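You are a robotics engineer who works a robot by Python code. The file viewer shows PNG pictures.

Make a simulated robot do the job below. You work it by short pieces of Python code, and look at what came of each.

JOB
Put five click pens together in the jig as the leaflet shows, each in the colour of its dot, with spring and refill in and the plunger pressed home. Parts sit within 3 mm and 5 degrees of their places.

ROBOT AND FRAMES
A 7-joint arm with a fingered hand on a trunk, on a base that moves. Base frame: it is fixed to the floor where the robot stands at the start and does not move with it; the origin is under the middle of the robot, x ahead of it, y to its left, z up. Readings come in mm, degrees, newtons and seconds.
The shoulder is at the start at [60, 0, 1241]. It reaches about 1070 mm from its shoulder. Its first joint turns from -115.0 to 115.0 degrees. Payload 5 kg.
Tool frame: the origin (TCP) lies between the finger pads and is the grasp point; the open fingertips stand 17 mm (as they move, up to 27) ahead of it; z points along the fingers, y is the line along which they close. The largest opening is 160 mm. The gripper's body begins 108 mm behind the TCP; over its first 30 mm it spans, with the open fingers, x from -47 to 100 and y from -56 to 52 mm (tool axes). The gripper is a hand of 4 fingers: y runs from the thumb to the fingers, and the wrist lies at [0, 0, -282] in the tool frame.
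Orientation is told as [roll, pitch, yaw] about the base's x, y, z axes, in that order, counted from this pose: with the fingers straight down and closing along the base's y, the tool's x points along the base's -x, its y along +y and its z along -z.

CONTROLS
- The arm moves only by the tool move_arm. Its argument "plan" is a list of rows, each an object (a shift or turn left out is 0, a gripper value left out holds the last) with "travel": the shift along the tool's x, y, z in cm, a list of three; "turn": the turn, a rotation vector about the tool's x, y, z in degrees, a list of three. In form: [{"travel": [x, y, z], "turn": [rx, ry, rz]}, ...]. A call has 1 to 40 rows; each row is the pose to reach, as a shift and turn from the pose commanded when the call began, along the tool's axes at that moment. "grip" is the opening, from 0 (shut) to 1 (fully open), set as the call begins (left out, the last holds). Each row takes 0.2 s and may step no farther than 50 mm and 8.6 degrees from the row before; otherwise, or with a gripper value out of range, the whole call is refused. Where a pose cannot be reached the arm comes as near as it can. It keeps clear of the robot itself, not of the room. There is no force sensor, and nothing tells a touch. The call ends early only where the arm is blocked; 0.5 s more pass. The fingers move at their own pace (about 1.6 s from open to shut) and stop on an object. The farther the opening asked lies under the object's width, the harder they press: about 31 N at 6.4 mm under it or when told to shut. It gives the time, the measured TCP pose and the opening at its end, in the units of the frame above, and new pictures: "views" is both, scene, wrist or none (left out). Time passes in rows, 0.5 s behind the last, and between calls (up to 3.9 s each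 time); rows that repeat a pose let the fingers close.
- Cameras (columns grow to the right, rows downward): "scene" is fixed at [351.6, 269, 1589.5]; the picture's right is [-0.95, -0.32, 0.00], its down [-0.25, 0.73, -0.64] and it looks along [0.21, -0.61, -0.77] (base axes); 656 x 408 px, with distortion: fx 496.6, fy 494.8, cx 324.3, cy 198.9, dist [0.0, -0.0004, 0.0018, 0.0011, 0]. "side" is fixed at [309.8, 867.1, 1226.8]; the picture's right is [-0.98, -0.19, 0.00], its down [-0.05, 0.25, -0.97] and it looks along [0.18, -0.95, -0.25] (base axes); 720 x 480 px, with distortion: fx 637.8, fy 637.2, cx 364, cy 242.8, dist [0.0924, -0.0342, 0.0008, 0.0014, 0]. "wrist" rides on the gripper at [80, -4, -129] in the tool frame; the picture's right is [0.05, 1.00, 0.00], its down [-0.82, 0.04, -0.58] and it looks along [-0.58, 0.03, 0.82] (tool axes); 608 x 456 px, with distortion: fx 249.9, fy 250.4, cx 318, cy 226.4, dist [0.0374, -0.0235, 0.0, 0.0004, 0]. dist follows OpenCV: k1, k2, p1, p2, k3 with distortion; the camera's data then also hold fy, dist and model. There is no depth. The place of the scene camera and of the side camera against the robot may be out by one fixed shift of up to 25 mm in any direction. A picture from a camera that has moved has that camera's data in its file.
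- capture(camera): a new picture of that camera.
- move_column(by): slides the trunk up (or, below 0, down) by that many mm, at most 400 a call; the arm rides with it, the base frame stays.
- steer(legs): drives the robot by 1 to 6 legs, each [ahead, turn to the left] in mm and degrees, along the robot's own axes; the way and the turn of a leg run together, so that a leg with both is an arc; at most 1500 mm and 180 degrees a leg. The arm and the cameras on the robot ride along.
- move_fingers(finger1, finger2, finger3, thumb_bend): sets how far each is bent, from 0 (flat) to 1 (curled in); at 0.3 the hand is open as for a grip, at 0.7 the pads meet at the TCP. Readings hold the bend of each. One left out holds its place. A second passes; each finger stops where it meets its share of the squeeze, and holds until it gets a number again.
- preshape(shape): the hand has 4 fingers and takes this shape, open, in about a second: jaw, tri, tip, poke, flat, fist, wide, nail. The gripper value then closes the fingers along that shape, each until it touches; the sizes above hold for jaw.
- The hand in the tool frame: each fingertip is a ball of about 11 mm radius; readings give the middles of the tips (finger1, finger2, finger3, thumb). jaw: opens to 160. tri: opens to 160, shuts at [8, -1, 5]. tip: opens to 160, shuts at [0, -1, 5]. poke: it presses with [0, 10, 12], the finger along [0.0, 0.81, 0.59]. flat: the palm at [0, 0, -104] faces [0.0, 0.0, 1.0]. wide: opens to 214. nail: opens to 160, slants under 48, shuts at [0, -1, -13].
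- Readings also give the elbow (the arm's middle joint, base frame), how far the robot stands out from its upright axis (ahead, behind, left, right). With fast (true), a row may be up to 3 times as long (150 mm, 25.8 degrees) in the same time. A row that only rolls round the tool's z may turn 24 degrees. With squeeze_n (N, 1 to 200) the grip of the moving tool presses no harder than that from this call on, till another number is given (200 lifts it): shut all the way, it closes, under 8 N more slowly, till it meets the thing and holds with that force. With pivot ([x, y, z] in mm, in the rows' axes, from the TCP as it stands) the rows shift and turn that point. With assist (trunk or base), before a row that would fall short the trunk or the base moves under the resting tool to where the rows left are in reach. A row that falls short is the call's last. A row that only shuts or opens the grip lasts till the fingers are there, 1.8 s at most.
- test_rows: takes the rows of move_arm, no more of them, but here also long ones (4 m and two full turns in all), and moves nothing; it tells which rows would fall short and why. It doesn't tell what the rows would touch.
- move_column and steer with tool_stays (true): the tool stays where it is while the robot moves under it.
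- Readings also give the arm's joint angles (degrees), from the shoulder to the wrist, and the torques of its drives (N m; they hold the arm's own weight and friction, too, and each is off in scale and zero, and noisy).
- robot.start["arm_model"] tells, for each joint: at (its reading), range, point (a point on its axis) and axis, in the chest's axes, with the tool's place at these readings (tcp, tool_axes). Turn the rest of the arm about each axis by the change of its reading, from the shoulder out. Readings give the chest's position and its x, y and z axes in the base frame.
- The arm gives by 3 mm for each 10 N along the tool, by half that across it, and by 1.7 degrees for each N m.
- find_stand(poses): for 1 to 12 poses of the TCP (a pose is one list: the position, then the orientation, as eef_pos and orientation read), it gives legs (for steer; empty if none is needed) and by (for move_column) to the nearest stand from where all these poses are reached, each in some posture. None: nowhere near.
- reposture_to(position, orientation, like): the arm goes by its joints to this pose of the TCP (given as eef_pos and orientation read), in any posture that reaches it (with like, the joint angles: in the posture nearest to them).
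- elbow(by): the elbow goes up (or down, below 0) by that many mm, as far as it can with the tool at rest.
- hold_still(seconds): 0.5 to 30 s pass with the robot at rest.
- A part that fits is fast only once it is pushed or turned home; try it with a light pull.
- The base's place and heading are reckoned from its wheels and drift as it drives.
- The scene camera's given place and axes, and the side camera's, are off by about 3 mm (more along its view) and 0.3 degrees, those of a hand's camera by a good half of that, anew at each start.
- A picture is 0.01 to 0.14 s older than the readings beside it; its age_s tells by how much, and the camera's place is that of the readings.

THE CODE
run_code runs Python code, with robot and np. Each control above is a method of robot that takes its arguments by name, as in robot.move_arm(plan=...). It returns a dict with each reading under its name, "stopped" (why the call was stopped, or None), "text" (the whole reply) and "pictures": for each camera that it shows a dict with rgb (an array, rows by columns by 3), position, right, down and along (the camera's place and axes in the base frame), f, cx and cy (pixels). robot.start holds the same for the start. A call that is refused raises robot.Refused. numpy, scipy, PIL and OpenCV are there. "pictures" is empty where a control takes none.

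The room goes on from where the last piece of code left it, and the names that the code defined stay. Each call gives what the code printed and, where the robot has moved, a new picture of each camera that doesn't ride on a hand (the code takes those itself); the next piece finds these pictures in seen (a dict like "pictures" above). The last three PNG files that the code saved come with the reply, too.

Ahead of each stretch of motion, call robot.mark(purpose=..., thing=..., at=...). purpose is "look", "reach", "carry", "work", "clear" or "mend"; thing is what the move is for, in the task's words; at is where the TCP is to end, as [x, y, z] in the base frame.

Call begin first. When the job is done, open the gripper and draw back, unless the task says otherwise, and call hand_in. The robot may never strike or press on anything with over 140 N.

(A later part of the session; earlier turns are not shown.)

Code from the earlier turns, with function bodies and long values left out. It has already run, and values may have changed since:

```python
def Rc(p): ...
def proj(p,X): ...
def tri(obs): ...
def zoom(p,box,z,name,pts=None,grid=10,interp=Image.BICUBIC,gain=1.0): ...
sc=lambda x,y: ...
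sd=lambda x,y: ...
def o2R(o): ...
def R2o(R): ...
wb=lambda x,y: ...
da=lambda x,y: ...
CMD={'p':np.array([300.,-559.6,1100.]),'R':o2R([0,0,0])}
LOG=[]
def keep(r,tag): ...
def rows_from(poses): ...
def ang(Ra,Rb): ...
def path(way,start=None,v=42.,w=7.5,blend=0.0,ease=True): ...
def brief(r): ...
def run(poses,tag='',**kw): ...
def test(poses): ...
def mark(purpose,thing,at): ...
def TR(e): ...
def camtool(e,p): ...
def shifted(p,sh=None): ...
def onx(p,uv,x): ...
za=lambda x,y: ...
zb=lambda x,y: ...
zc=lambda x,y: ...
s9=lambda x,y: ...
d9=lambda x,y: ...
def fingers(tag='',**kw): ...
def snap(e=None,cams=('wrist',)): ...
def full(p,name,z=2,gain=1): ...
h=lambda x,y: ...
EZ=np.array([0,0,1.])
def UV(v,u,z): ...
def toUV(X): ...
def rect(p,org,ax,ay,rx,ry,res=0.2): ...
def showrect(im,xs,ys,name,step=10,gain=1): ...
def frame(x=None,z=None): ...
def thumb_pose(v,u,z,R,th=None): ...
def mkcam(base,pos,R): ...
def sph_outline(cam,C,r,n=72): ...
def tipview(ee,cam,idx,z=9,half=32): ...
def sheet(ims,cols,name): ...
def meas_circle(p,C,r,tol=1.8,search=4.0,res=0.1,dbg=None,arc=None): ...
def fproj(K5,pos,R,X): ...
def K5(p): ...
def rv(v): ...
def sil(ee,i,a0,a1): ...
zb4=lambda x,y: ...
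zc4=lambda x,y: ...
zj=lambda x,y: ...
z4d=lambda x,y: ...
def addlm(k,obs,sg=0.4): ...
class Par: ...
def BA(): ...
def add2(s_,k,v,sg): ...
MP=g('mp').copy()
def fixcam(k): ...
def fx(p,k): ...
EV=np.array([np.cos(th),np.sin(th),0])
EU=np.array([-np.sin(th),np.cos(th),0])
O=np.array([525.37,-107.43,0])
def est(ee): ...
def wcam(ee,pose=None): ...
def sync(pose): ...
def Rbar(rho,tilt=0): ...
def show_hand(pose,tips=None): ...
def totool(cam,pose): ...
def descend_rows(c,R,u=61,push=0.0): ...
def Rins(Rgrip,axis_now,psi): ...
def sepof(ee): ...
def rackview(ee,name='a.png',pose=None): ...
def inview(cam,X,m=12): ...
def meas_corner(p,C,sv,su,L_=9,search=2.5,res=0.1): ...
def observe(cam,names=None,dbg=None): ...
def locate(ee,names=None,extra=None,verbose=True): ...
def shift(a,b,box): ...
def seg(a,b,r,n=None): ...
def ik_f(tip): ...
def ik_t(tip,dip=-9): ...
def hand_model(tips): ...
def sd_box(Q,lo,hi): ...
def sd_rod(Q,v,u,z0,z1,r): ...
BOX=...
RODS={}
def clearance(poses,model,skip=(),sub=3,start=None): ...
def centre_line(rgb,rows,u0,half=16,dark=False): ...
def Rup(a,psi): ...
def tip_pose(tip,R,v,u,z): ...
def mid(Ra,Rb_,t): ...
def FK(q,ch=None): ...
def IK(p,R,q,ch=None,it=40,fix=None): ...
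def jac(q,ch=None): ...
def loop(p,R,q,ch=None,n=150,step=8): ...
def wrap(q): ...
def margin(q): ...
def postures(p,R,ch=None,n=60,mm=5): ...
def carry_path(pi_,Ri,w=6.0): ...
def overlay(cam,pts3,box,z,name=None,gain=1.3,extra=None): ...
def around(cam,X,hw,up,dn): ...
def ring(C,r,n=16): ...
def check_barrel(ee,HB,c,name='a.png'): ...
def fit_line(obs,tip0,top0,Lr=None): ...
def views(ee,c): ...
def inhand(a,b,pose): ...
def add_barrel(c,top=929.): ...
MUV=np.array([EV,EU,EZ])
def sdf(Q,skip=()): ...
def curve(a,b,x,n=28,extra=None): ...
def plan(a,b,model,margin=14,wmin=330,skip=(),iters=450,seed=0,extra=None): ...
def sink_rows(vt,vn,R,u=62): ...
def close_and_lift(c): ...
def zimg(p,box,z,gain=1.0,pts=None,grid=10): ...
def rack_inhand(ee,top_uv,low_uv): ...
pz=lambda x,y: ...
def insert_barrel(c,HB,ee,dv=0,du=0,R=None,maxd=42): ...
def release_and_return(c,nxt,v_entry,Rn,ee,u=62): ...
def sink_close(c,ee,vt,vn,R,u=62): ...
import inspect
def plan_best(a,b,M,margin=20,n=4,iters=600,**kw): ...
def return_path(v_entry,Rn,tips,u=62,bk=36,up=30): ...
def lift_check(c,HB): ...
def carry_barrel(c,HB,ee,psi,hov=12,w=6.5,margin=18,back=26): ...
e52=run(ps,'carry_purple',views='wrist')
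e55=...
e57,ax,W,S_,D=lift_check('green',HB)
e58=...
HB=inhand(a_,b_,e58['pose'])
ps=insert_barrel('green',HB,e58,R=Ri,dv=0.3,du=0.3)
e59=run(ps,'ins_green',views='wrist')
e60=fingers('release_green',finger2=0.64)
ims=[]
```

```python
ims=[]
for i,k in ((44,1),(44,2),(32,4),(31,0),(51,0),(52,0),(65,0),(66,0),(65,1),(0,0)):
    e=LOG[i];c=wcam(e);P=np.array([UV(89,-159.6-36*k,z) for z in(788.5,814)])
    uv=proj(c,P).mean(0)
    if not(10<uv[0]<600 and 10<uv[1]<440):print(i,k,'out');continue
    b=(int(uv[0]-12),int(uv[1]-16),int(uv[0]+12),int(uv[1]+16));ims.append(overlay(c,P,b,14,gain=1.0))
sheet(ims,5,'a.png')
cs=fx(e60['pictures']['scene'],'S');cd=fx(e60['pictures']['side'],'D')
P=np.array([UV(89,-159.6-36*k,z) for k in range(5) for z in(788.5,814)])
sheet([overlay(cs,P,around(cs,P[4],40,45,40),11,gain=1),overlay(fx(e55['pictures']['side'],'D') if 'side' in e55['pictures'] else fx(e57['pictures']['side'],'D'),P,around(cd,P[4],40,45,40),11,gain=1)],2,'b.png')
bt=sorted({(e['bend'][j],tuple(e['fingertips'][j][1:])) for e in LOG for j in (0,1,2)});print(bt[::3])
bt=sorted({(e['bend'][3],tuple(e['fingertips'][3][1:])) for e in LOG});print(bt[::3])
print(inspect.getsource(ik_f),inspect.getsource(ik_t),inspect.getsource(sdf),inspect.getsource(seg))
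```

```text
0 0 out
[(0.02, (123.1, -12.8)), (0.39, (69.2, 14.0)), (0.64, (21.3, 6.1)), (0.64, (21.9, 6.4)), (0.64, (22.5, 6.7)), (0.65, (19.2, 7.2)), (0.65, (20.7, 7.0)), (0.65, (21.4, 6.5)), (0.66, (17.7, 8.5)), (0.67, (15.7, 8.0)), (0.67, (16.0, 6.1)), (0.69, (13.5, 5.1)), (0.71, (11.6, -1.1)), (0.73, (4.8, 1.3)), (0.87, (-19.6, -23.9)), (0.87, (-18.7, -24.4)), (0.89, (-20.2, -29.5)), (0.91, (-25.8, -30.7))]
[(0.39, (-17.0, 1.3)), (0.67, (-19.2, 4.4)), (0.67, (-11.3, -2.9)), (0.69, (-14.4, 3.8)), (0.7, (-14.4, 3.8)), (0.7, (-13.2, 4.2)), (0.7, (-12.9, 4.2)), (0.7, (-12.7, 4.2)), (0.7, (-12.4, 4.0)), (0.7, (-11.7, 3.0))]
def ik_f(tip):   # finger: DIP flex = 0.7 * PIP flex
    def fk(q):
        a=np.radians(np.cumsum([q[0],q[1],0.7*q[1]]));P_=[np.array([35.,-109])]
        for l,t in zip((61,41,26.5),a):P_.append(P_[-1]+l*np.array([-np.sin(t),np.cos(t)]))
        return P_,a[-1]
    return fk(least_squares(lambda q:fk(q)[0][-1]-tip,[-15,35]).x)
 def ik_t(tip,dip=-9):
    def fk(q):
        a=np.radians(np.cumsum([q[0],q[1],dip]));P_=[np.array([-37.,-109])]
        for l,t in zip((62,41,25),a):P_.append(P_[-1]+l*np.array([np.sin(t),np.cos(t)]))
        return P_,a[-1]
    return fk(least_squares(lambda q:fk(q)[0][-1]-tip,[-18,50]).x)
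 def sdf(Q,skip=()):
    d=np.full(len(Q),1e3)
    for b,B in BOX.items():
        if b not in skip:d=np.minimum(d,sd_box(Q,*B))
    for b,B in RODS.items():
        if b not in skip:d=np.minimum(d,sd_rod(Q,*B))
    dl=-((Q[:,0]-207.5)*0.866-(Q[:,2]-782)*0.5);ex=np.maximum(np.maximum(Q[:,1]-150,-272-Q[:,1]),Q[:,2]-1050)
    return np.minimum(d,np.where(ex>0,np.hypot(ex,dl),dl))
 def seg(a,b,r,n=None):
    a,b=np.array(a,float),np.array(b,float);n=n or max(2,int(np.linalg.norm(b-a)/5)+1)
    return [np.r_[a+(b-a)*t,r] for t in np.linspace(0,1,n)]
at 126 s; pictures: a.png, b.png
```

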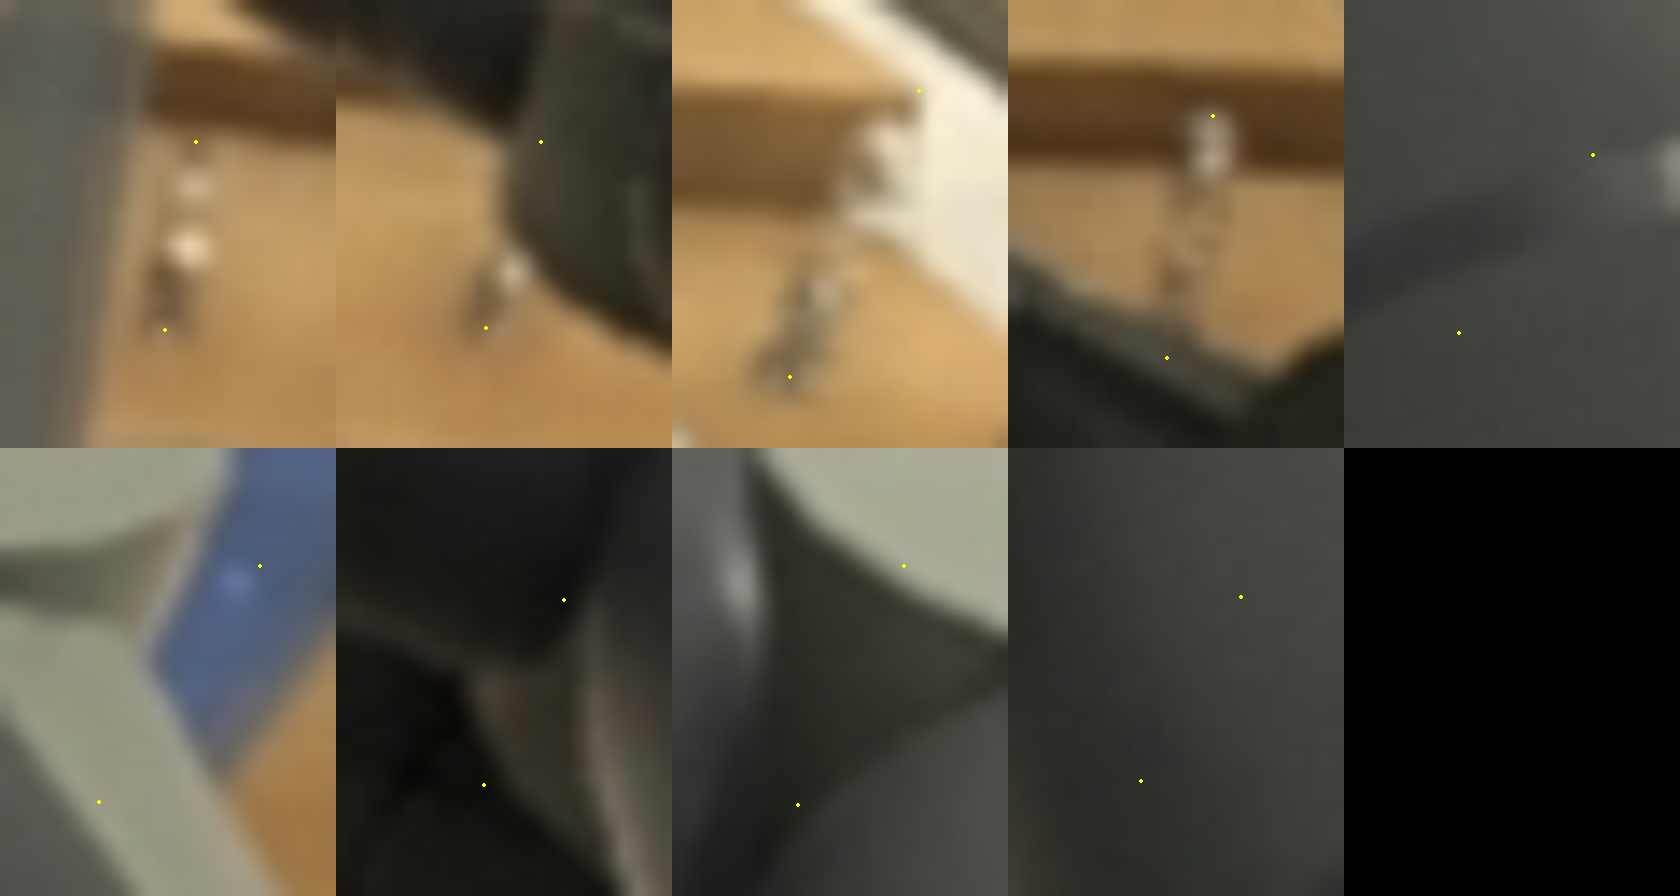

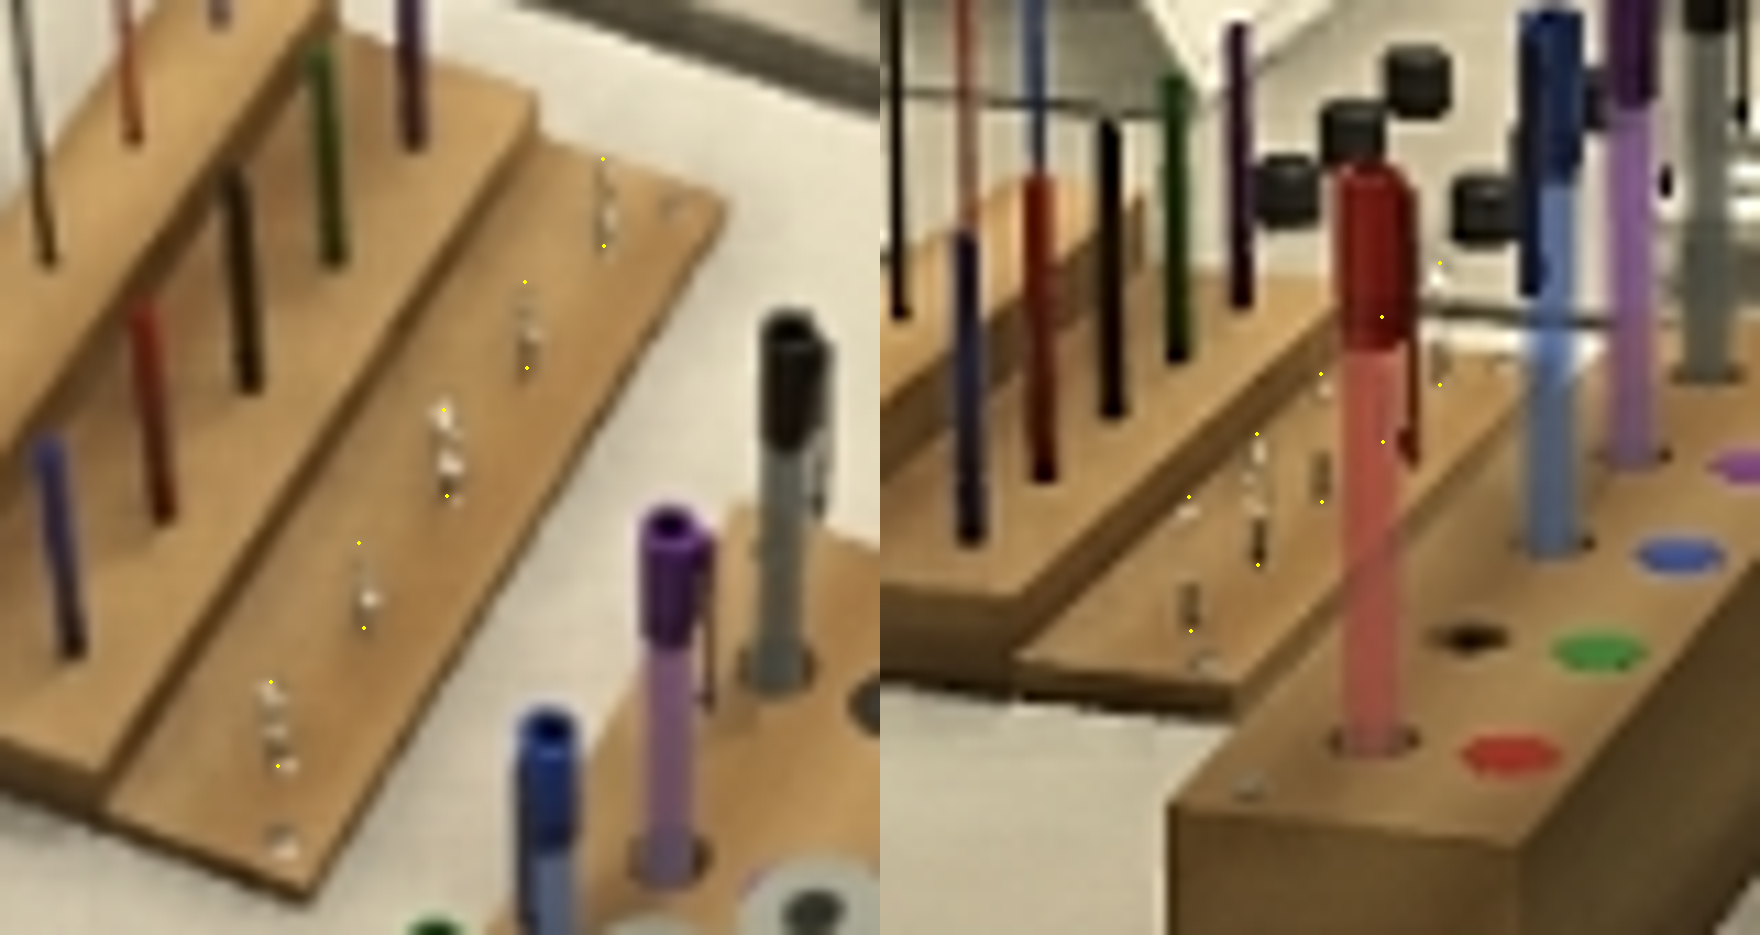

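```python
from functools import lru_cache
BT=np.array([[0.0,124,-14],[0.15,110,-2],[0.3,91,6],[0.64,22.5,6.3],[0.70,11,6],[0.73,4.8,1.3],[0.87,-19.5,-24.5]])
def ftip(b):return [np.interp(b,BT[:,0],BT[:,1]),np.interp(b,BT[:,0],BT[:,2])]
def tips_for(b1,y2,b3,yt):return [[30]+ftip(b1),[0,y2,6.5],[-30]+ftip(b3),[0,yt,4.1]]
@lru_cache(None)
def model_for(b1,y2,b3,yt):return hand_model(tips_for(b1,y2,b3,yt))
RHO=np.degrees(np.arctan2(3.0,25.5))
def Rrod(psi,th,rho=RHO):
    """psi: heading of tool x (0: away from robot, 90: +u); th: tilt, + raises the camera side"""
    x=np.cos(np.radians(psi))*EV+np.sin(np.radians(psi))*EU
    return frame(x=x,z=-EZ)@rv([0,th,0])@rv([rho,0,0])
R_=Rrod(0,20);print(R_@np.array([0,25.5,3.0]),R_[:,0],R_[:,2])
PIN=np.array([0,0.9,5.6])
def visible(M,X,skip=('cam',)):
    S=np.concatenate([v for k,v in M.items() if k not in skip]);d=X-MP;L=np.linalg.norm(d);d/=L
    t=np.clip((S[:,:3]-MP)@d,0,L);return (np.linalg.norm(MP+t[:,None]*d-S[:,:3],axis=1)-S[:,3]+1).min()
def clr_at(M,p,R,skip=()):
    S=np.concatenate(list(M.values()));return (sdf(((S[:,:3]@R.T+p)-O)@MUV.T,skip)-S[:,3]).min()
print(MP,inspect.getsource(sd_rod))
```

```text
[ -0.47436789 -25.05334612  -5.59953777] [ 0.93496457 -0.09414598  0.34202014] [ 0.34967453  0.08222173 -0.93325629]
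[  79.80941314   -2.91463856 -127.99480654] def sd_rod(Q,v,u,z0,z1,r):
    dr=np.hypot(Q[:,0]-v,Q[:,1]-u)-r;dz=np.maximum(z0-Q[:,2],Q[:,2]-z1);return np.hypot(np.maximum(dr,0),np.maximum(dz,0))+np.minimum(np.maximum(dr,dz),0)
at 126 s; pictures: none, as the robot has not moved
```

```python
RHO=-5.5
def Rrod(psi,th,rho=None):
    x=np.cos(np.radians(psi))*EV+np.sin(np.radians(psi))*EU
    return frame(x=x,z=-EZ)@rv([0,th,0])@rv([RHO if rho is None else rho,0,0])
for i in range(5):RODS['s%d'%i]=(89,-159.6-36*i,788,814,2.3);RODS['pin%d'%i]=(89,-159.6-36*i,788,800,1.3)
def spring_score(b1,b3,psi,th,order,detail=False):
    M=model_for(b1,17.,b3,-16.);R=Rrod(psi,th);out=[];gone=[]
    S=np.concatenate(list(M.values()))
    for i in order:
        gone.append('s%d'%i);p=UV(89,-159.6-36*i,809)-R@PIN
        Q=np.concatenate([((S[:,:3]@R.T+p+[0,0,dz])-O)@MUV.T for dz in(0,25)])
        d=sdf(Q,tuple(gone)+('pin%d'%i,'st1','table'))-np.tile(S[:,3],2)
        d2=sd_box(Q,*BOX['st1'])-np.tile(S[:,3],2)+3
        out.append(min(d.min(),d2.min(),(Q[:,2]-782-np.tile(S[:,3],2)).min()))
    return out if detail else min(out)
res=[]
import time;t0=time.time()
for b1,b3 in((0.87,0.87),(0.62,0.87),(0.5,0.87),(0.3,0.87),(0.0,0.87),(0.0,0.0),(0.62,0.62)):
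    for order in((0,1,2,3,4),(4,3,2,1,0)):
        best=[]
        for psi in range(-180,180,15):
            for th in(-30,-15,0,15,30,45):
                o=spring_score(b1,b3,psi,th,[order[0]] ) 
                if o>2:o=spring_score(b1,b3,psi,th,order)
                best.append((round(o,1),psi,th))
        best.sort(reverse=True);print(b1,b3,order[0],best[:7])
print(time.time()-t0)
```

```text
0.87 0.87 0 [(np.float64(0.4), 105, -15), (np.float64(-0.4), 90, -30), (np.float64(-1.6), -60, 15), (np.float64(-1.6), -60, 0), (np.float64(-1.8), 0, 0), (np.float64(-2.0), -165, -15), (np.float64(-2.1), 45, -30)]
0.87 0.87 4 [(np.float64(1.9), 45, 45), (np.float64(1.6), 60, 30), (np.float64(1.6), -30, 15), (np.float64(1.6), -150, -15), (np.float64(1.5), 135, -15), (np.float64(1.5), 45, 15), (np.float64(1.5), 15, 15)]
0.62 0.87 0 [(np.float64(0.4), 105, -15), (np.float64(-0.6), -30, -15), (np.float64(-1.0), -30, 0), (np.float64(-1.2), -15, 0), (np.float64(-2.0), -165, -15), (np.float64(-2.2), -120, 15), (np.float64(-2.6), -150, -15)]
0.62 0.87 4 [(np.float64(2.6), -30, 0), (np.float64(1.6), -150, -15), (np.float64(1.5), 15, 15), (np.float64(1.1), -150, -30), (np.float64(1.1), -165, -30), (np.float64(-0.1), -15, 0), (np.float64(-0.1), -45, 30)]
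0.5 0.87 0 [(np.float64(1.7), -15, 0), (np.float64(0.5), -45, 15), (np.float64(0.5), -45, 0), (np.float64(0.4), 105, -15), (np.float64(-0.5), -30, 0), (np.float64(-0.8), 60, 0), (np.float64(-0.8), 45, 0)]
0.5 0.87 4 [(np.float64(2.6), -30, 0), (np.float64(1.9), 45, 45), (np.float64(1.7), 30, 0), (np.float64(1.6), -150, -15), (np.float64(1.5), 15, 15), (np.float64(1.5), -15, -15), (np.float64(0.4), 75, 30)]
0.3 0.87 0 [(np.float64(2.6), -30, 0), (np.float64(0.5), -45, 15), (np.float64(0.5), -45, 0), (np.float64(0.4), 105, -15), (np.float64(-1.0), -15, 0), (np.float64(-1.5), 0, 0), (np.float64(-1.6), -60, 0)]
0.3 0.87 4 [(np.float64(2.6), -30, 0), (np.float64(1.9), 45, 45), (np.float64(1.6), 60, 30), (np.float64(1.6), -150, -15), (np.float64(1.5), 15, 15), (np.float64(1.5), -15, -15), (np.float64(0.6), 60, 45)]
0.0 0.87 0 [(np.float64(2.6), -30, 0), (np.float64(1.7), -15, 0), (np.float64(0.5), -45, 15), (np.float64(0.5), -45, 0), (np.float64(0.4), 105, -15), (np.float64(0.2), 15, -15), (np.float64(0.1), 15, 0)]
0.0 0.87 4 [(np.float64(2.6), -30, 0), (np.float64(1.9), 45, 45), (np.float64(1.6), 60, 30), (np.float64(1.6), 60, 15), (np.float64(1.5), 15, 15), (np.float64(1.5), -15, -15), (np.float64(0.9), 150, -30)]
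0.0 0.0 0 [(np.float64(2.6), -30, 0), (np.float64(1.7), 135, 0), (np.float64(1.7), -15, 0), (np.float64(1.5), -165, 15), (np.float64(0.2), 15, -15), (np.float64(0.1), 15, 0), (np.float64(-0.2), -15, -15)]
0.0 0.0 4 [(np.float64(2.6), -30, 0), (np.float64(1.9), 45, 45), (np.float64(1.6), 60, 30), (np.float64(1.6), 60, 15), (np.float64(1.5), 15, 15), (np.float64(1.5), -15, -15), (np.float64(1.4), 150, -15)]
0.62 0.62 0 [(np.float64(2.6), -150, 0), (np.float64(-0.6), -30, -15), (np.float64(-1.0), -30, 0), (np.float64(-1.2), -15, 0), (np.float64(-2.0), -165, 15), (np.float64(-2.0), -165, -15), (np.float64(-2.2), -120, 15)]
0.62 0.62 4 [(np.float64(2.6), -30, 0), (np.float64(1.5), 15, 15), (np.float64(1.1), 15, 30), (np.float64(1.1), -150, -30), (np.float64(1.1), -165, -30), (np.float64(-0.1), -15, 0), (np.float64(-0.1), -45, 30)]
2.1793270111083984
at 126 s; pictures: none, as the robot has not moved
```

```python
def spring_detail(b1,b3,psi,th,i,gone,zp=809):
    M=model_for(b1,17.,b3,-16.);R=Rrod(psi,th);p=UV(89,-159.6-36*i,zp)-R@PIN
    clearance([(p,R)],M,start=(p+[0,0,25],R),skip=tuple('s%d'%k for k in gone)+('pin%d'%i,))
for i in (4,3,2,1,0):spring_detail(0.62,0.87,-30,0,i,range(i,5))
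for i in (4,3,2,1,0):spring_detail(0.5,0.87,45,45,i,range(i,5))
M=model_for(0.62,17.,0.87,-16.)
for k in('f1','f2','f3','th'):
    J=(ik_t if k=='th' else ik_f)(np.array(tips_for(0.62,17,0.87,-16)[['f1','f2','f3','th'].index(k)][1:]));print(k,np.round(J[0]).tolist(),np.degrees(J[1]))
```

```text
clear: [('th-p_green', 2.6, 0), ('th-st1', 3.1, 0), ('th-st2', 3.5, 0), ('th-s3', 4.8, 0), ('th-p_black', 5.7, 0), ('f2-st1', 7.0, 0)]
  clear: [('th-p_black', 2.6, 0), ('f1-st2', 2.8, 0), ('th-st1', 3.1, 0), ('th-st2', 3.5, 0), ('th-s2', 4.8, 0), ('f1-pin4', 5.1, 0)]
  clear: [('th-p_red', 2.6, 0), ('f1-st2', 2.8, 0), ('th-st1', 3.1, 0), ('th-st2', 3.5, 0), ('th-s1', 4.8, 0), ('f1-pin3', 5.1, 0)]
  clear: [('th-p_blue', 2.6, 0), ('f1-st2', 2.8, 0), ('th-st1', 3.1, 0), ('th-st2', 3.5, 0), ('th-s0', 4.8, 0), ('f1-pin2', 5.1, 0)]
  clear: [('f1-st2', 2.8, 0), ('th-st1', 3.1, 0), ('th-st2', 3.5, 0), ('f1-pin1', 5.1, 0), ('f2-st1', 7.0, 0), ('f1-st1', 8.3, 0)]
  clear: [('f2-st2', 1.9, 0), ('th-st1', 7.4, 0), ('f1-p_purple', 8.8, 0), ('f2-st1', 10.0, 0), ('th-s3', 10.6, 0), ('th-pin3', 11.6, 0)]
  clear: [('f1-p_purple', -11.2, 0), ('f2-st2', 1.9, 0), ('th-st1', 7.4, 0), ('f1-p_green', 8.8, 0), ('f2-st1', 10.0, 0), ('f3-st1', 10.6, 0)]
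  clear: [('f1-p_green', -11.2, 0), ('th-jig', -9.0, 0), ('f2-st2', 1.9, 0), ('th-st1', 7.4, 0), ('f1-p_purple', 8.0, 0), ('f1-p_black', 8.8, 0)]
  clear: [('f1-p_black', -11.2, 0), ('th-jig', -9.0, 0), ('th-clip_black', -6.4, 0), ('th-b_black', -4.1, 0), ('palm-clip_black', -1.3, 0), ('palm-b_black', 1.5, 0)]
  clear: [('palm-clip_black', -25.1, 0), ('palm-b_black', -22.8, 0), ('th-clip_black', -18.9, 0), ('th-b_black', -16.1, 0), ('f1-p_red', -11.2, 0), ('th-jig', -9.0, 0)]
f1 [[35.0, -109.0], [57.0, -52.0], [45.0, -13.0], [27.0, 6.0]] 43.73214990823929
f2 [[35.0, -109.0], [51.0, -50.0], [36.0, -12.0], [17.0, 6.0]] 46.26211806452108
f3 [[35.0, -109.0], [40.0, -48.0], [7.0, -23.0], [-19.0, -25.0]] 92.56531132228125
th [[-37.0, -109.0], [-54.0, -49.0], [-28.0, -18.0], [-16.0, 4.0]] 29.947257519535427
at 126 s; pictures: none, as the robot has not moved
```

```python
def score1(b1,b3,psi,th,i,gone,zp=809.5,y2=16.5,yt=-15.5):
    M=model_for(b1,y2,b3,yt);R=Rrod(psi,th);S=np.concatenate(list(M.values()))
    p=UV(89,-159.6-36*i,zp)-R@PIN
    Q=np.concatenate([((S[:,:3]@R.T+p+[0,0,dz])-O)@MUV.T for dz in(0,20)]);r=np.tile(S[:,3],2)
    d=sdf(Q,tuple('s%d'%k for k in gone)+('pin%d'%i,'st1'))-r
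    return min(d.min(),(sd_box(Q,*BOX['st1'])-r).min()+4)
def vis1(b1,b3,th):
    M=model_for(b1,12.5,b3,-13.);R=Rrod(0,th);dn=R.T@-EZ
    return [round(visible(M,PIN*[1,0,1]+dn*k),1) for k in(10,20,28)]
for b1 in(0.3,0.5,0.62,0.66):
    print(b1,[(th,vis1(b1,0.87,th)) for th in(-30,-15,0,15,30,45)])
t0=time.time()
for b1,b3 in((0.87,0.87),(0.64,0.87),(0.55,0.87),(0.45,0.87),(0.3,0.87),(0.0,0.87),(0.0,0.0)):
    for order in((0,1,2,3,4),(4,3,2,1,0)):
        G=[(psi,th) for psi in range(-180,180,5) for th in range(-30,50,5)]
        T=np.full((5,len(G)),-9.)
        for n,i in enumerate(order):
            T[n]=[score1(b1,b3,psi,th,i,order[:n+1]) if n in(0,) or True else 0 for psi,th in G]
        m=T.min(0);k=np.argsort(-m)[:4];print(b1,b3,'from',order[0],[(round(m[j],1),G[j]) for j in k],'| each',[(round(T[n].max(),1),G[T[n].argmax()]) for n in range(5)])
    if time.time()-t0>100:break
```

```text
0.3 [(-30, [np.float64(3.1), np.float64(8.3), np.float64(13.1)]), (-15, [np.float64(2.2), np.float64(5.6), np.float64(9.0)]), (0, [np.float64(1.2), np.float64(2.8), np.float64(4.6)]), (15, [np.float64(0.4), np.float64(0.3), np.float64(0.6)]), (30, [np.float64(0.1), np.float64(-0.8), np.float64(-1.4)]), (45, [np.float64(0.3), np.float64(0.0), np.float64(0.1)])]
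0.5 [(-30, [np.float64(3.1), np.float64(8.3), np.float64(13.1)]), (-15, [np.float64(2.2), np.float64(5.6), np.float64(9.0)]), (0, [np.float64(1.2), np.float64(2.8), np.float64(4.6)]), (15, [np.float64(0.4), np.float64(0.3), np.float64(0.6)]), (30, [np.float64(0.1), np.float64(-0.8), np.float64(-1.4)]), (45, [np.float64(0.3), np.float64(0.0), np.float64(0.1)])]
0.62 [(-30, [np.float64(3.1), np.float64(8.3), np.float64(13.1)]), (-15, [np.float64(2.2), np.float64(5.6), np.float64(9.0)]), (0, [np.float64(1.2), np.float64(2.8), np.float64(4.6)]), (15, [np.float64(0.4), np.float64(0.3), np.float64(0.6)]), (30, [np.float64(0.1), np.float64(-0.8), np.float64(-1.4)]), (45, [np.float64(0.3), np.float64(0.0), np.float64(0.1)])]
0.66 [(-30, [np.float64(3.1), np.float64(8.3), np.float64(11.8)]), (-15, [np.float64(2.2), np.float64(5.6), np.float64(9.0)]), (0, [np.float64(1.2), np.float64(2.8), np.float64(4.6)]), (15, [np.float64(0.4), np.float64(0.3), np.float64(0.6)]), (30, [np.float64(0.1), np.float64(-0.8), np.float64(-1.4)]), (45, [np.float64(0.3), np.float64(0.0), np.float64(0.1)])]
0.87 0.87 from 0 [(np.float64(3.0), (-15, 10)), (np.float64(2.0), (-20, 10)), (np.float64(1.0), (-10, 5)), (np.float64(0.9), (105, -10))] | each [(np.float64(3.0), (-15, 10)), (np.float64(3.0), (-15, 10)), (np.float64(5.2), (35, 20)), (np.float64(6.8), (150, -20)), (np.float64(9.6), (-180, -30))]
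0.87 0.87 from 4 [(np.float64(0.9), (105, -10)), (np.float64(0.9), (75, 10)), (np.float64(0.6), (110, -5)), (np.float64(0.6), (70, 5))] | each [(np.float64(6.9), (30, 25)), (np.float64(6.9), (30, 25)), (np.float64(6.9), (30, 25)), (np.float64(3.7), (-150, -20)), (np.float64(4.4), (-5, 10))]
0.64 0.87 from 0 [(np.float64(3.5), (-25, 10)), (np.float64(2.5), (-25, 5)), (np.float64(1.7), (-20, 10)), (np.float64(1.2), (-15, 10))] | each [(np.float64(3.5), (-25, 10)), (np.float64(3.5), (-25, 10)), (np.float64(4.1), (-20, 15)), (np.float64(4.9), (155, -15)), (np.float64(8.4), (15, 45))]
0.64 0.87 from 4 [(np.float64(3.8), (-30, 5)), (np.float64(3.5), (-30, 10)), (np.float64(2.9), (-35, 10)), (np.float64(2.5), (-25, 5))] | each [(np.float64(5.6), (20, 45)), (np.float64(5.2), (-160, -20)), (np.float64(4.0), (-165, -15)), (np.float64(3.8), (-30, 5)), (np.float64(4.0), (-30, 10))]
0.55 0.87 from 0 [(np.float64(4.8), (-20, 10)), (np.float64(4.5), (-20, 5)), (np.float64(3.5), (-15, 10)), (np.float64(3.4), (-20, 0))] | each [(np.float64(4.8), (-20, 10)), (np.float64(4.8), (-20, 10)), (np.float64(4.9), (-20, 15)), (np.float64(4.8), (-20, 10)), (np.float64(9.1), (20, 30))]
0.55 0.87 from 4 [(np.float64(4.0), (-30, 5)), (np.float64(3.5), (-25, 0)), (np.float64(3.5), (-30, 10)), (np.float64(3.1), (-25, -5))] | each [(np.float64(6.9), (30, 25)), (np.float64(5.1), (-155, -20)), (np.float64(4.0), (-30, 5)), (np.float64(4.0), (-30, 5)), (np.float64(6.3), (-20, 10))]
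0.45 0.87 from 0 [(np.float64(2.1), (-15, 10)), (np.float64(1.8), (-15, 0)), (np.float64(1.8), (-15, 5)), (np.float64(1.6), (-15, -5))] | each [(np.float64(2.1), (-15, 10)), (np.float64(2.1), (-15, 10)), (np.float64(2.9), (-35, 15)), (np.float64(5.1), (-25, 0)), (np.float64(9.1), (20, 30))]
0.45 0.87 from 4 [(np.float64(4.0), (-30, 5)), (np.float64(3.5), (-30, 10)), (np.float64(2.9), (-35, 10)), (np.float64(2.6), (-25, 5))] | each [(np.float64(6.9), (30, 25)), (np.float64(4.0), (-30, 5)), (np.float64(4.0), (-30, 5)), (np.float64(4.0), (-30, 5)), (np.float64(7.5), (-15, 5))]
0.3 0.87 from 0 [(np.float64(5.1), (-25, 5)), (np.float64(5.1), (-25, 10)), (np.float64(4.8), (-25, 0)), (np.float64(4.2), (-20, 10))] | each [(np.float64(5.1), (-25, 5)), (np.float64(5.1), (-25, 5)), (np.float64(5.6), (-20, 15)), (np.float64(5.1), (-25, 0)), (np.float64(9.1), (20, 30))]
0.3 0.87 from 4 [(np.float64(4.0), (-30, 5)), (np.float64(3.5), (-25, 0)), (np.float64(3.5), (-30, 10)), (np.float64(3.1), (-25, -5))] | each [(np.float64(6.9), (30, 25)), (np.float64(6.8), (30, 30)), (np.float64(4.0), (-30, 5)), (np.float64(4.0), (-30, 5)), (np.float64(7.7), (-10, 5))]
0.0 0.87 from 0 [(np.float64(5.1), (-25, 0)), (np.float64(5.1), (-25, 5)), (np.float64(5.1), (-25, 10)), (np.float64(5.0), (-20, 10))] | each [(np.float64(5.1), (-25, 0)), (np.float64(5.1), (-25, 0)), (np.float64(5.6), (-20, 15)), (np.float64(6.8), (150, -20)), (np.float64(9.6), (165, -30))]
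0.0 0.87 from 4 [(np.float64(4.0), (-30, 5)), (np.float64(3.5), (-25, 0)), (np.float64(3.5), (-30, 10)), (np.float64(3.1), (-25, -5))] | each [(np.float64(6.9), (30, 25)), (np.float64(6.9), (30, 25)), (np.float64(5.7), (30, 15)), (np.float64(4.0), (-30, 5)), (np.float64(7.9), (-10, -10))]
0.0 0.0 from 0 [(np.float64(5.1), (-25, 0)), (np.float64(5.1), (-25, 5)), (np.float64(5.1), (-25, 10)), (np.float64(5.0), (-20, 10))] | each [(np.float64(5.3), (145, 10)), (np.float64(5.1), (-25, 0)), (np.float64(5.6), (-20, 15)), (np.float64(6.5), (30, 0)), (np.float64(9.1), (20, 30))]
0.0 0.0 from 4 [(np.float64(4.0), (-30, 5)), (np.float64(3.5), (165, 10)), (np.float64(3.5), (-25, 0)), (np.float64(3.1), (-25, -5))] | each [(np.float64(6.9), (30, 25)), (np.float64(6.9), (30, 25)), (np.float64(5.7), (30, 15)), (np.float64(4.0), (-30, 5)), (np.float64(8.1), (160, 15))]
at 126 s; pictures: none, as the robot has not moved
```

```python
prev=None
for i,e in enumerate(LOG):
    if prev is not None and np.abs(np.array(e['joint angles'])-prev['joint angles']).max()>0.25:
        print(i,e['tag'][:10],np.round(np.array(e['joint angles'])-prev['joint angles'],1),'chest',e['chest position'][2])
    prev=e
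print(robot.start['arm_model'])
print(LOG[-1]['trunk travel left (down, up)'])
```

```text
3 pre_blue [  9.    5.9  11.4   5.2  13.6 -25.6  -2.3] chest 1241.7
4 pre_blue2 [-14.3   4.7 -10.7  -0.8   3.5  -1.1   6.2] chest 1241.6
9 down_blue [-1.7  1.2 -2.2 -1.   3.7  1.8 -3.6] chest 1239.7
10 relax [ 1.8 -1.5  3.1  2.7  3.5 -7.6 -0.5] chest 1239.7
11 close_blue [ 0.8 -0.2  0.7  0.3  0.3 -0.6 -0.1] chest 1239.7
12 open [ 0.3 -0.1  0.3  0.1  0.1 -0.3  0. ] chest 1239.7
13 lift [-5.6  2.3 -7.4 -5.  -6.1 15.1  0.5] chest 1239.7
14 down [ 0.3  1.2  0.7 -0.5  0.8 -0.9  0. ] chest 1239.7
17 lift_blue [-3.3 -5.1 -4.2  2.4 -2.8  4.6 -0.1] chest 1239.6
19 pre [ 1.7  6.5  0.8 -5.9 -0.9  4.3 -0.4] chest 1239.7
20 down [-0.2  1.2  0.2 -0.5  0.4 -0.2  0.2] chest 1239.7
22 lift_blue [-1.  -2.2 -1.4  1.2 -1.1  1.6 -0.2] chest 1239.7
24 pre [ 0.6  3.  -0.7 -4.5 -2.5  5.5  0.2] chest 1239.7
25 down [ 0.4  1.1  0.7 -0.2  1.1 -1.2 -0.1] chest 1239.7
26 down2 [ 0.  -0.1  0.1  0.1  0.1 -0.3 -0.1] chest 1239.8
28 unload [-0.1  0.2 -0.3 -0.3 -0.4  0.7  0. ] chest 1239.7
29 lift_blue [-1.1 -2.5 -1.4  1.2 -1.3  1.7 -0.2] chest 1239.7
31 over_blue [  69.5   23.8   32.7   25.1    1.2 -202.7   -5.7] chest 1243.7
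32 in_blue [  4.2   5.5   0.3  -8.1 -17.1   8.9  -8. ] chest 1239.5
34 pre_black [-1.00e-01 -1.22e+01  5.50e+01 -2.28e+01  1.18e+02  9.63e+01 -8.38e+01] chest 1241.3
36 down_black [-0.3  1.3 -1.3 -0.2 -1.3  1.5  0. ] chest 1241.4
38 lift_black [ 1.1 -2.2  1.9  1.3  2.2 -2.1  0.5] chest 1239.1
40 down_black [-1.7  2.5 -1.6 -3.   0.3 -0.5 -0.9] chest 1239.2
42 lift_black [ 0.7 -2.6  1.1  1.4  2.2 -1.2  0.2] chest 1239.1
44 over_black [  55.9    3.7  -18.3   33.7 -192.8   10.6   20.7] chest 1241.6
45 in_black [-6.7  3.4 -7.2 -5.8  0.8 -8.2  4.1] chest 1241.7
47 pre_red [-58.3 -10.2  15.1 -36.6 204.6   2.4 -36. ] chest 1242.8
48 down_red [ 0.3  0.9 -1.   1.4 -2.2  3.2 -0.2] chest 1242.8
50 lift_red [ 0.8 -2.5  1.2  1.5  1.8 -1.5  0.3] chest 1242.7
51 carry_red [  -0.6   -1.5  -36.4   54.9 -133.9  -68.1   66.5] chest 1239.7
52 ins_red [ 1.5 10.3 -0.8 -7.3 -1.1 -4.5  0.6] chest 1241.8
54 pre_purple [  5.2   7.9  57.5 -56.3 119.1  52.1 -54.9] chest 1243.2
55 down_purpl [-0.1  0.8 -0.6  0.5 -1.4  1.2  0.3] chest 1236.3
57 lift_purpl [ 0.2 -2.5  0.7  0.8  2.8 -1.7  0.6] chest 1236.3
58 carry_purp [  49.9   -3.2  -29.    57.9 -155.9    2.3    2.6] chest 1234.4
59 ins_purple [-0.7  7.8 -4.8 -7.3 -7.4 -1.4  2.3] chest 1234.4
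61 pre_green [-52.    1.7  39.6 -59.7 160.8  -7.7  -5.8] chest 1236.0
62 down_green [ 0.2  1.1 -1.   0.3 -1.6  1.8 -0.5] chest 1236.0
64 lift_green [ 0.9 -1.9  1.3  1.7  1.6 -2.   1.6] chest 1236.3
65 carry_gree [  26.2  -10.7  -44.9   68.3 -133.8  -24.    20.9] chest 1237.6
66 ins_green [-1.6  7.3 -3.4 -6.4 -2.8 -1.7  0.8] chest 1234.6
{'at': [35.14, 42.62, -48.14, 86.13, 11.18, 78.39, 158.46], 'range': [[-112.0, 112.0], [-18.0, 155.0], [-147.0, 147.0], [2.0, 147.0], [-164.0, 164.0], [-164.0, 164.0], [-172.0, 172.0]], 'point': [[60.0, 0.1, -99.9], [60.0, 0.2, 0.1], [124.2, -45.1, 85.5], [273.1, -185.9, 266.9], [296.3, -314.1, 246.7], [299.1, -558.9, 139.5], [299.0, -558.9, 69.5]], 'axis': [[0.0, -0.0001, -1.0], [0.5756, 0.8177, -0.0001], [0.5537, -0.3897, 0.7359], [0.8323, 0.2302, -0.5043], [0.0103, -0.916, -0.4011], [0.8053, -0.3178, -0.5006], [-0.0005, 0.0, -1.0]], 'slides': [False, False, False, False, False, False, False], 'tcp': [298.9, -558.9, -142.3], 'tool_axes': [[-1.0, -0.0002, 0.0005], [-0.0002, 1.0, 0.0], [-0.0005, 0.0, -1.0]]}
[-845.0, 145.0]
at 126 s; pictures: none, as the robot has not moved
```

```python
for e in LOG[:4]+LOG[-1:]:print(e['tag'],e['shape'],e['gripper_width'],e['fingertips'],e['bend'])
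cs=fx(e60['pictures']['scene'],'S');cd=fx(e57['pictures']['side'],'D');cs=fx(e57['pictures']['scene'],'S')
cs=fx(e52['pictures']['scene'],'S')
sheet([zimg(cs,(290,80,460,200),5),zimg(cd,(320,220,490,320),5)],2,'a.png')
im,xs,ys=rect(cs,UV(0,0,795),EV,EU,(-100,260),(-620,-280),0.4);showrect(im,xs,ys,'b.png',step=20)
```

```text
hover_blue nail 23.9 [[29.8, 123.2, -12.1], [0.1, 21.6, -12.6], [-30.5, 123.1, -12.8], [-0.4, -24.8, -14.4]] [0.02, 0.7, 0.02, 0.54]
pinch fingers 72.7 [[30.7, 69.1, 14.1], [0.4, 11.6, -1.1], [-30.2, 69.2, 14.0], [-0.3, -11.3, -2.9]] [0.39, 0.71, 0.39, 0.67]
curl fingers 21.3 [[30.2, -20.6, -16.3], [0.8, 20.9, 5.4], [-29.2, -20.2, -16.3], [0.2, -19.2, 4.4]] [0.85, 0.65, 0.85, 0.67]
pre_blue fingers 31.6 [[30.6, -26.2, -31.3], [0.8, 20.9, 5.4], [-29.8, -25.8, -30.7], [0.2, -19.2, 4.4]] [0.91, 0.65, 0.91, 0.67]
release_green fingers 28.0 [[29.7, -21.0, -26.3], [-0.4, 20.7, 7.0], [-30.0, -18.7, -24.4], [-0.3, -14.4, 3.8]] [0.88, 0.65, 0.87, 0.7]
at 126 s; pictures: a.png, b.png
```

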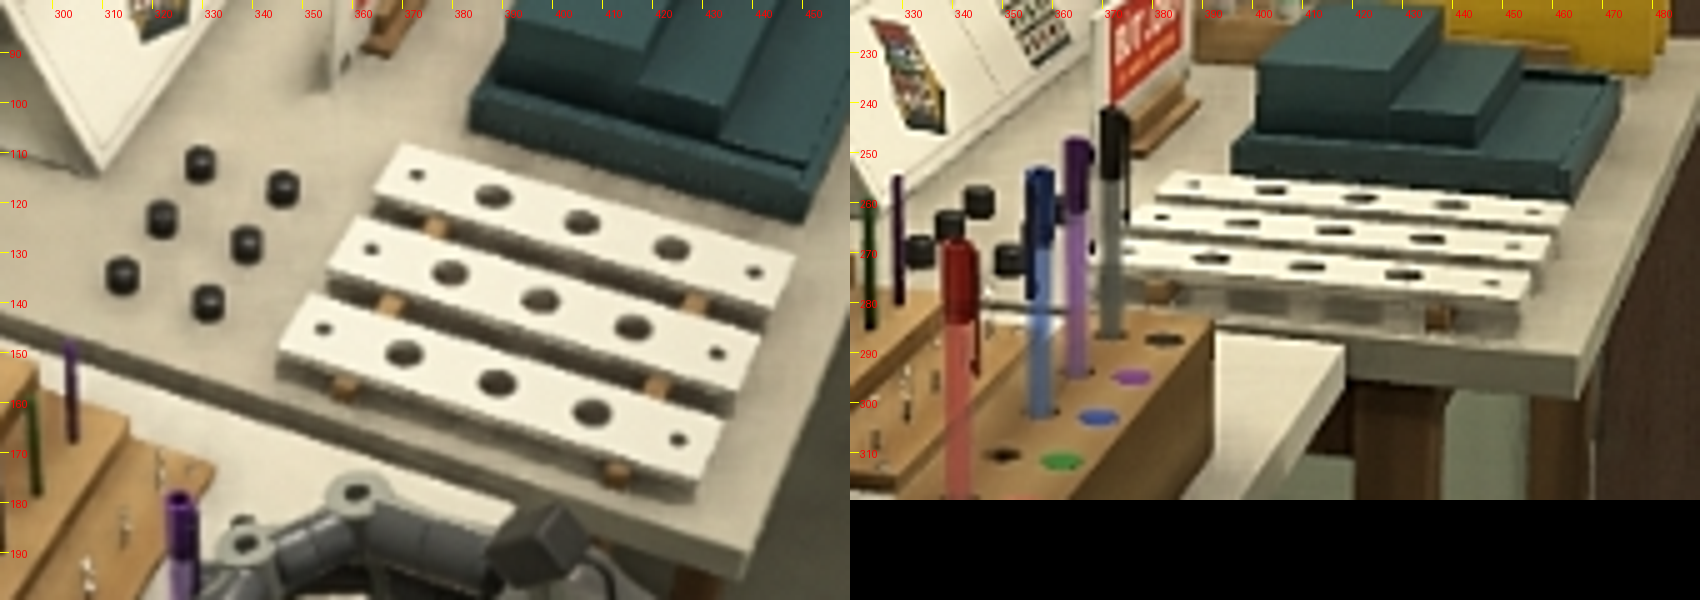

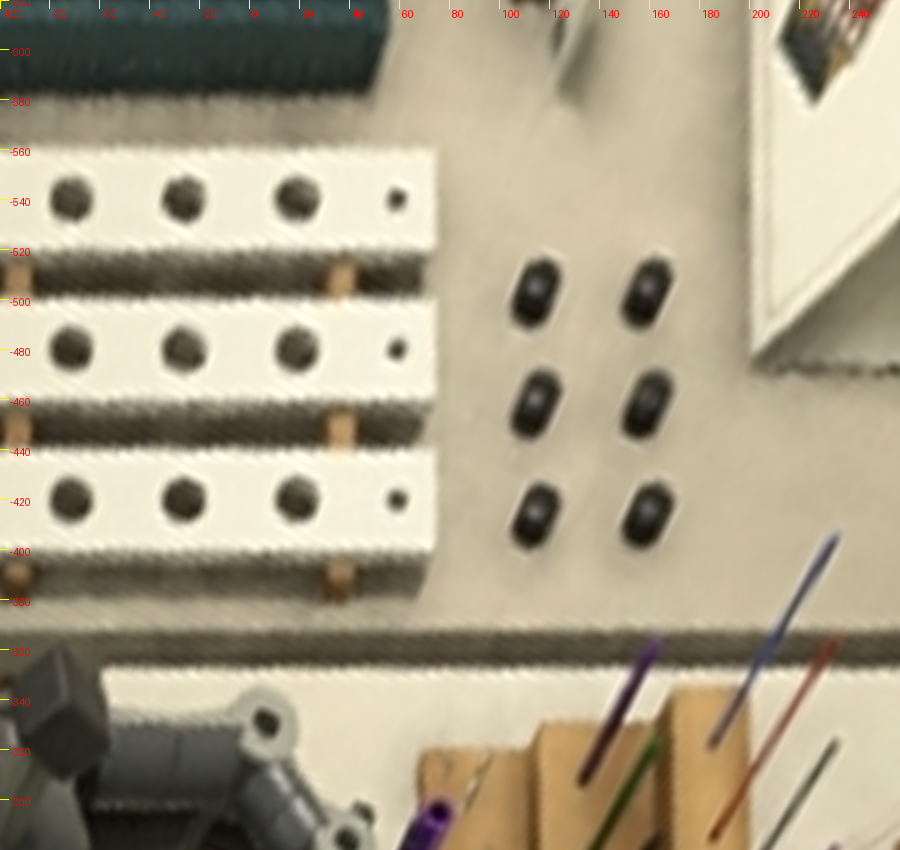

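```python
X,rs=tri([(cs,(389,156.3)),(cd,(411.3,272.7))]);print(toUV(X),rs)
BOX['nb']=([-130,-620,750],[300,-385,808])
def tipsG(op):return [[30,123.1,-12.4],[0,11+op/2,6.0],[-30,123.1,-12.6],[0,-13-op/2,4.0]]
@lru_cache(None)
def modelG(op):return hand_model(tipsG(op))
PIN=np.array([0,-1.,5.3])
def scoreG(psi,th,i,gone,zp=809.5,op=10):
    M=modelG(op);R=Rrod(psi,th);S=np.concatenate(list(M.values()));p=UV(89,-159.6-36*i,zp)-R@PIN
    Q=np.concatenate([((S[:,:3]@R.T+p+[0,0,dz])-O)@MUV.T for dz in(0,20)]);r=np.tile(S[:,3],2)
    return (sdf(Q,tuple('s%d'%k for k in gone)+('pin%d'%i,'st1'))-r).min()
for th in(-5,0,5,10):
    print(th,[(psi,round(float(min(scoreG(psi,th,i,range(i+1)) for i in range(5))),1)) for psi in range(-32,-13,2)])
Rs=Rrod(-23,3)
for i in range(5):
    p=UV(89,-159.6-36*i,809.5)-Rs@PIN;clearance([(p,Rs)],modelG(10),start=(p+[0,0,25],Rs),skip=tuple('s%d'%k for k in range(i+1))+('pin%d'%i,))
```

```text
[ -28.21821814 -414.99942191  799.85461379] [array([0.2, 0. ]), array([-0.2, -0. ])]
-5 [(-32, -3.5), (-30, -1.7), (-28, 0.2), (-26, 2.1), (-24, 3.7), (-22, 3.0), (-20, 2.4), (-18, 1.7), (-16, 1.2), (-14, 0.7)]
0 [(-32, 0.6), (-30, 2.5), (-28, 4.1), (-26, 4.5), (-24, 4.4), (-22, 3.7), (-20, 3.1), (-18, 2.5), (-16, 1.9), (-14, 1.3)]
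5 [(-32, 3.1), (-30, 3.6), (-28, 4.1), (-26, 4.5), (-24, 5.0), (-22, 4.3), (-20, 3.7), (-18, 3.0), (-16, 2.4), (-14, 1.9)]
10 [(-32, -3.1), (-30, -0.3), (-28, 2.5), (-26, 4.5), (-24, 5.0), (-22, 4.9), (-20, 4.2), (-18, 3.6), (-16, 2.9), (-14, 2.3)]
  clear: [('th-st1', 3.5, 0), ('f2-s1', 4.4, 0), ('th-st2', 5.3, 0), ('f2-st1', 7.8, 0), ('th-table', 10.0, 0), ('f2-pin1', 11.7, 0)]
  clear: [('th-st1', 3.5, 0), ('f2-s2', 4.4, 0), ('th-st2', 5.3, 0), ('f2-st1', 7.8, 0), ('th-pin0', 9.1, 0), ('th-table', 10.0, 0)]
  clear: [('th-st1', 3.5, 0), ('f2-s3', 4.4, 0), ('th-st2', 5.3, 0), ('f2-st1', 7.8, 0), ('th-pin1', 9.1, 0), ('th-p_blue', 9.2, 0)]
  clear: [('th-st1', 3.5, 0), ('f2-s4', 4.4, 0), ('th-st2', 5.3, 0), ('f2-st1', 7.8, 0), ('th-pin2', 9.1, 0), ('th-p_red', 9.2, 0)]
  clear: [('th-st1', 3.5, 0), ('th-st2', 5.3, 0), ('f2-st1', 7.8, 0), ('th-pin3', 9.1, 0), ('th-p_black', 9.2, 0), ('th-table', 10.0, 0)]
at 126 s; pictures: none, as the robot has not moved
```

```python
Rs=Rrod(-25,3)
Rr=CMD['R'];back=-Rr[:,2]*[1,1,0];back/=np.linalg.norm(back);side=-Rr[:,1]*[1,1,0]
pA=CMD['p']+back*52+side*2.5+[0,0,50]
ps1=path([(CMD['p']+back*5+side*2.2,Rr,6),(CMD['p']+back*17+side*2.5+[0,0,6],Rr,13),(CMD['p']+back*36+side*2.5+[0,0,22],Rr,24),(pA,Rr,30)])
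Mh=hand_model(e60['fingertips']);clearance(ps1[2:],Mh,start=ps1[1]);test(ps1)
sw={}
for n,(b,yt,y2) in enumerate(((0.87,-13,20),(0.7,-45,50),(0.55,-70,70),(0.4,-93,91),(0.2,-55,55),(0.0,-18,16))):
    tp=[[30]+ftip(b),[0,y2,6],[-30]+ftip(b),[0,yt,4]]
    if b in(0.4,0.55):tp[0][2]=tp[2][2]=14
    for k,v in hand_model(tp).items():
        if n==0 or k in('f1','f2','f3','th'):sw[k+str(n)]=v
print('sweep at A',clr_at(sw,pA,Rr))
hov=UV(89,-159.6,809.5+16)-Rs@PIN
mid_=(hov+[0,0,95],Rs)
way=plan_best((pA,Rr),mid_,sw,margin=18,n=3,iters=500)
ps2=path(way+[(hov+[0,0,30],Rs,34),(hov,Rs,16)],start=(pA,Rr),w=6.5,v=34);print(len(ps2))
clearance(ps2[:-5],sw,start=(pA,Rr));clearance(ps2[-6:],modelG(10),start=ps2[-7]);test(ps1+ps2)
for p,R in ps1+ps2:print(np.round(toUV(p)),np.round(R2o(R)))
```

```text
clear: [('f2-clip_green', 3.2, 0), ('th-clip_green', 3.6, 0), ('f2-b_green', 6.0, 0), ('th-b_green', 6.4, 0), ('th-clip_red', 9.4, 0), ('f3-jig', 11.2, 0)]
every row is in reach
sweep at A 31.14956444087497
  best len 303 clr 16.7 wrist 301
20
  clear: [('f32-clip_black', 15.8, 4), ('f31-clip_black', 17.3, 5), ('f32-b_black', 18.2, 4), ('f31-b_black', 18.6, 5), ('f31-clip_purple', 20.3, 3), ('th3-clip_red', 20.8, 2)]
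  clear: [('th-s0', 5.5, 5), ('f2-s0', 8.2, 5), ('f2-s1', 12.2, 5), ('th-st2', 13.6, 5), ('f3-clip_black', 15.0, 3), ('th-pin0', 16.7, 5)]
every row is in reach
[-10. -43. 878.] [  9.  79. 177.]
[-16. -41. 880.] [  9.  79. 177.]
[-26. -40. 885.] [  9.  79. 177.]
[-41. -38. 898.] [  9.  79. 177.]
[-54. -37. 917.] [  9.  79. 177.]
[-60. -36. 928.] [  9.  79. 177.]
[-57. -52. 934.] [  8.  79. 177.]
[-51. -82. 947.] [  8.  78. 176.]
[ -44. -112.  960.] [  6.  77. 174.]
[ -33. -142.  972.] [  4.  74. 171.]
[ -18. -168.  983.] [  1.  69. 167.]
[  -2. -183.  987.] [  0.  63. 164.]
[  11. -189.  987.] [ -0.  56. 162.]
[  24. -190.  985.] [ -0.  50. 161.]
[  35. -188.  982.] [  0.  44. 159.]
[  47. -183.  976.] [  0.  38. 158.]
[  57. -177.  970.] [  1.  32. 156.]
[  66. -170.  963.] [  2.  25. 155.]
[  75. -163.  954.] [  3.  19. 153.]
[  83. -157.  945.] [  4.  13. 152.]
[  88. -155.  934.] [  5.   7. 150.]
[  89. -160.  915.] [  6.   3. 149.]
[  89. -160.  881.] [  5.   3. 149.]
[  89. -160.  855.] [  6.   3. 149.]
[  89. -160.  839.] [  6.   3. 149.]
[  89. -160.  831.] [  6.   3. 149.]
at 126 s; pictures: scene, side
```

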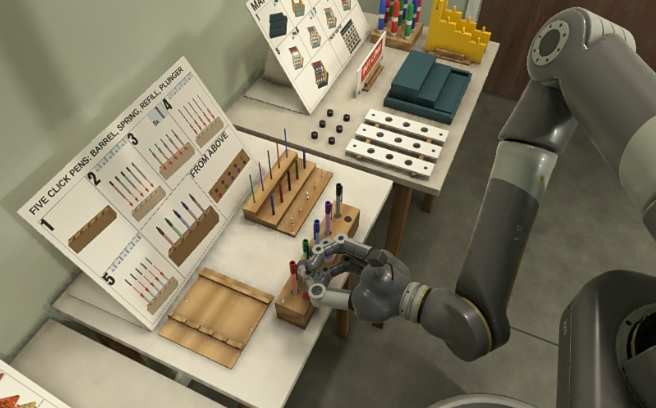

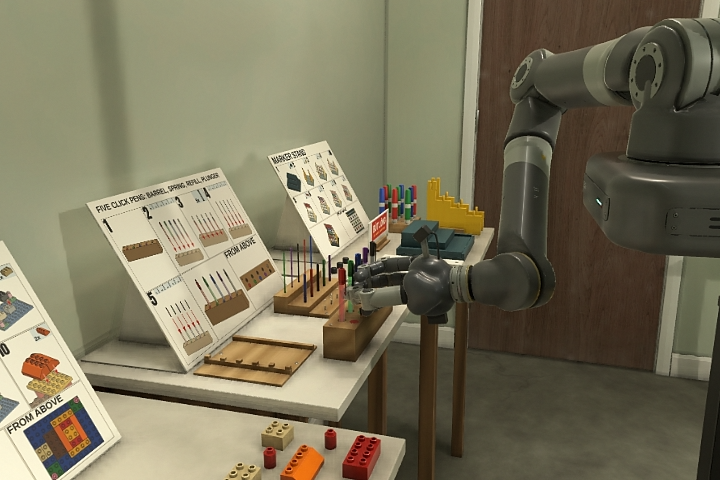

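```python
mark('clear','green barrel',pA)
e61=run(ps1,'back_green')
mark('reach','spring',hov-[0,0,16])
r=robot.preshape(shape='tip');e62=keep(r,'tip');brief(r)
```

```text
t 127.7 pos [461.5, -135.3, 927.2] ori [10.2, 79.0, 178.7] w 28.0 stop None | cmd [ 462.4 -137.5  927.9] dR 0.34
   tips [[29.7, -21.0, -26.3], [0.5, 21.5, 6.2], [-30.0, -18.7, -24.4], [-0.1, -13.4, 3.8]] bend [0.88, 0.64, 0.87, 0.7] q [75.3, 83.2, 21.6, 147.0, -9.6, -113.4, 73.8]
t 128.6 pos [461.8, -135.6, 926.8] ori [10.4, 79.0, 178.9] w 160.0 stop None | cmd [ 462.4 -137.5  927.9] dR 0.38
   tips [[30.1, 112.9, -6.0], [-0.6, 89.2, 7.7], [-30.3, 120.5, -12.2], [0.9, -88.6, 5.6]] bend [0.12, 0.31, 0.05, 0.31] q [75.3, 83.3, 21.6, 146.8, -9.7, -113.5, 73.9]
at 129 s; pictures: scene, side
```

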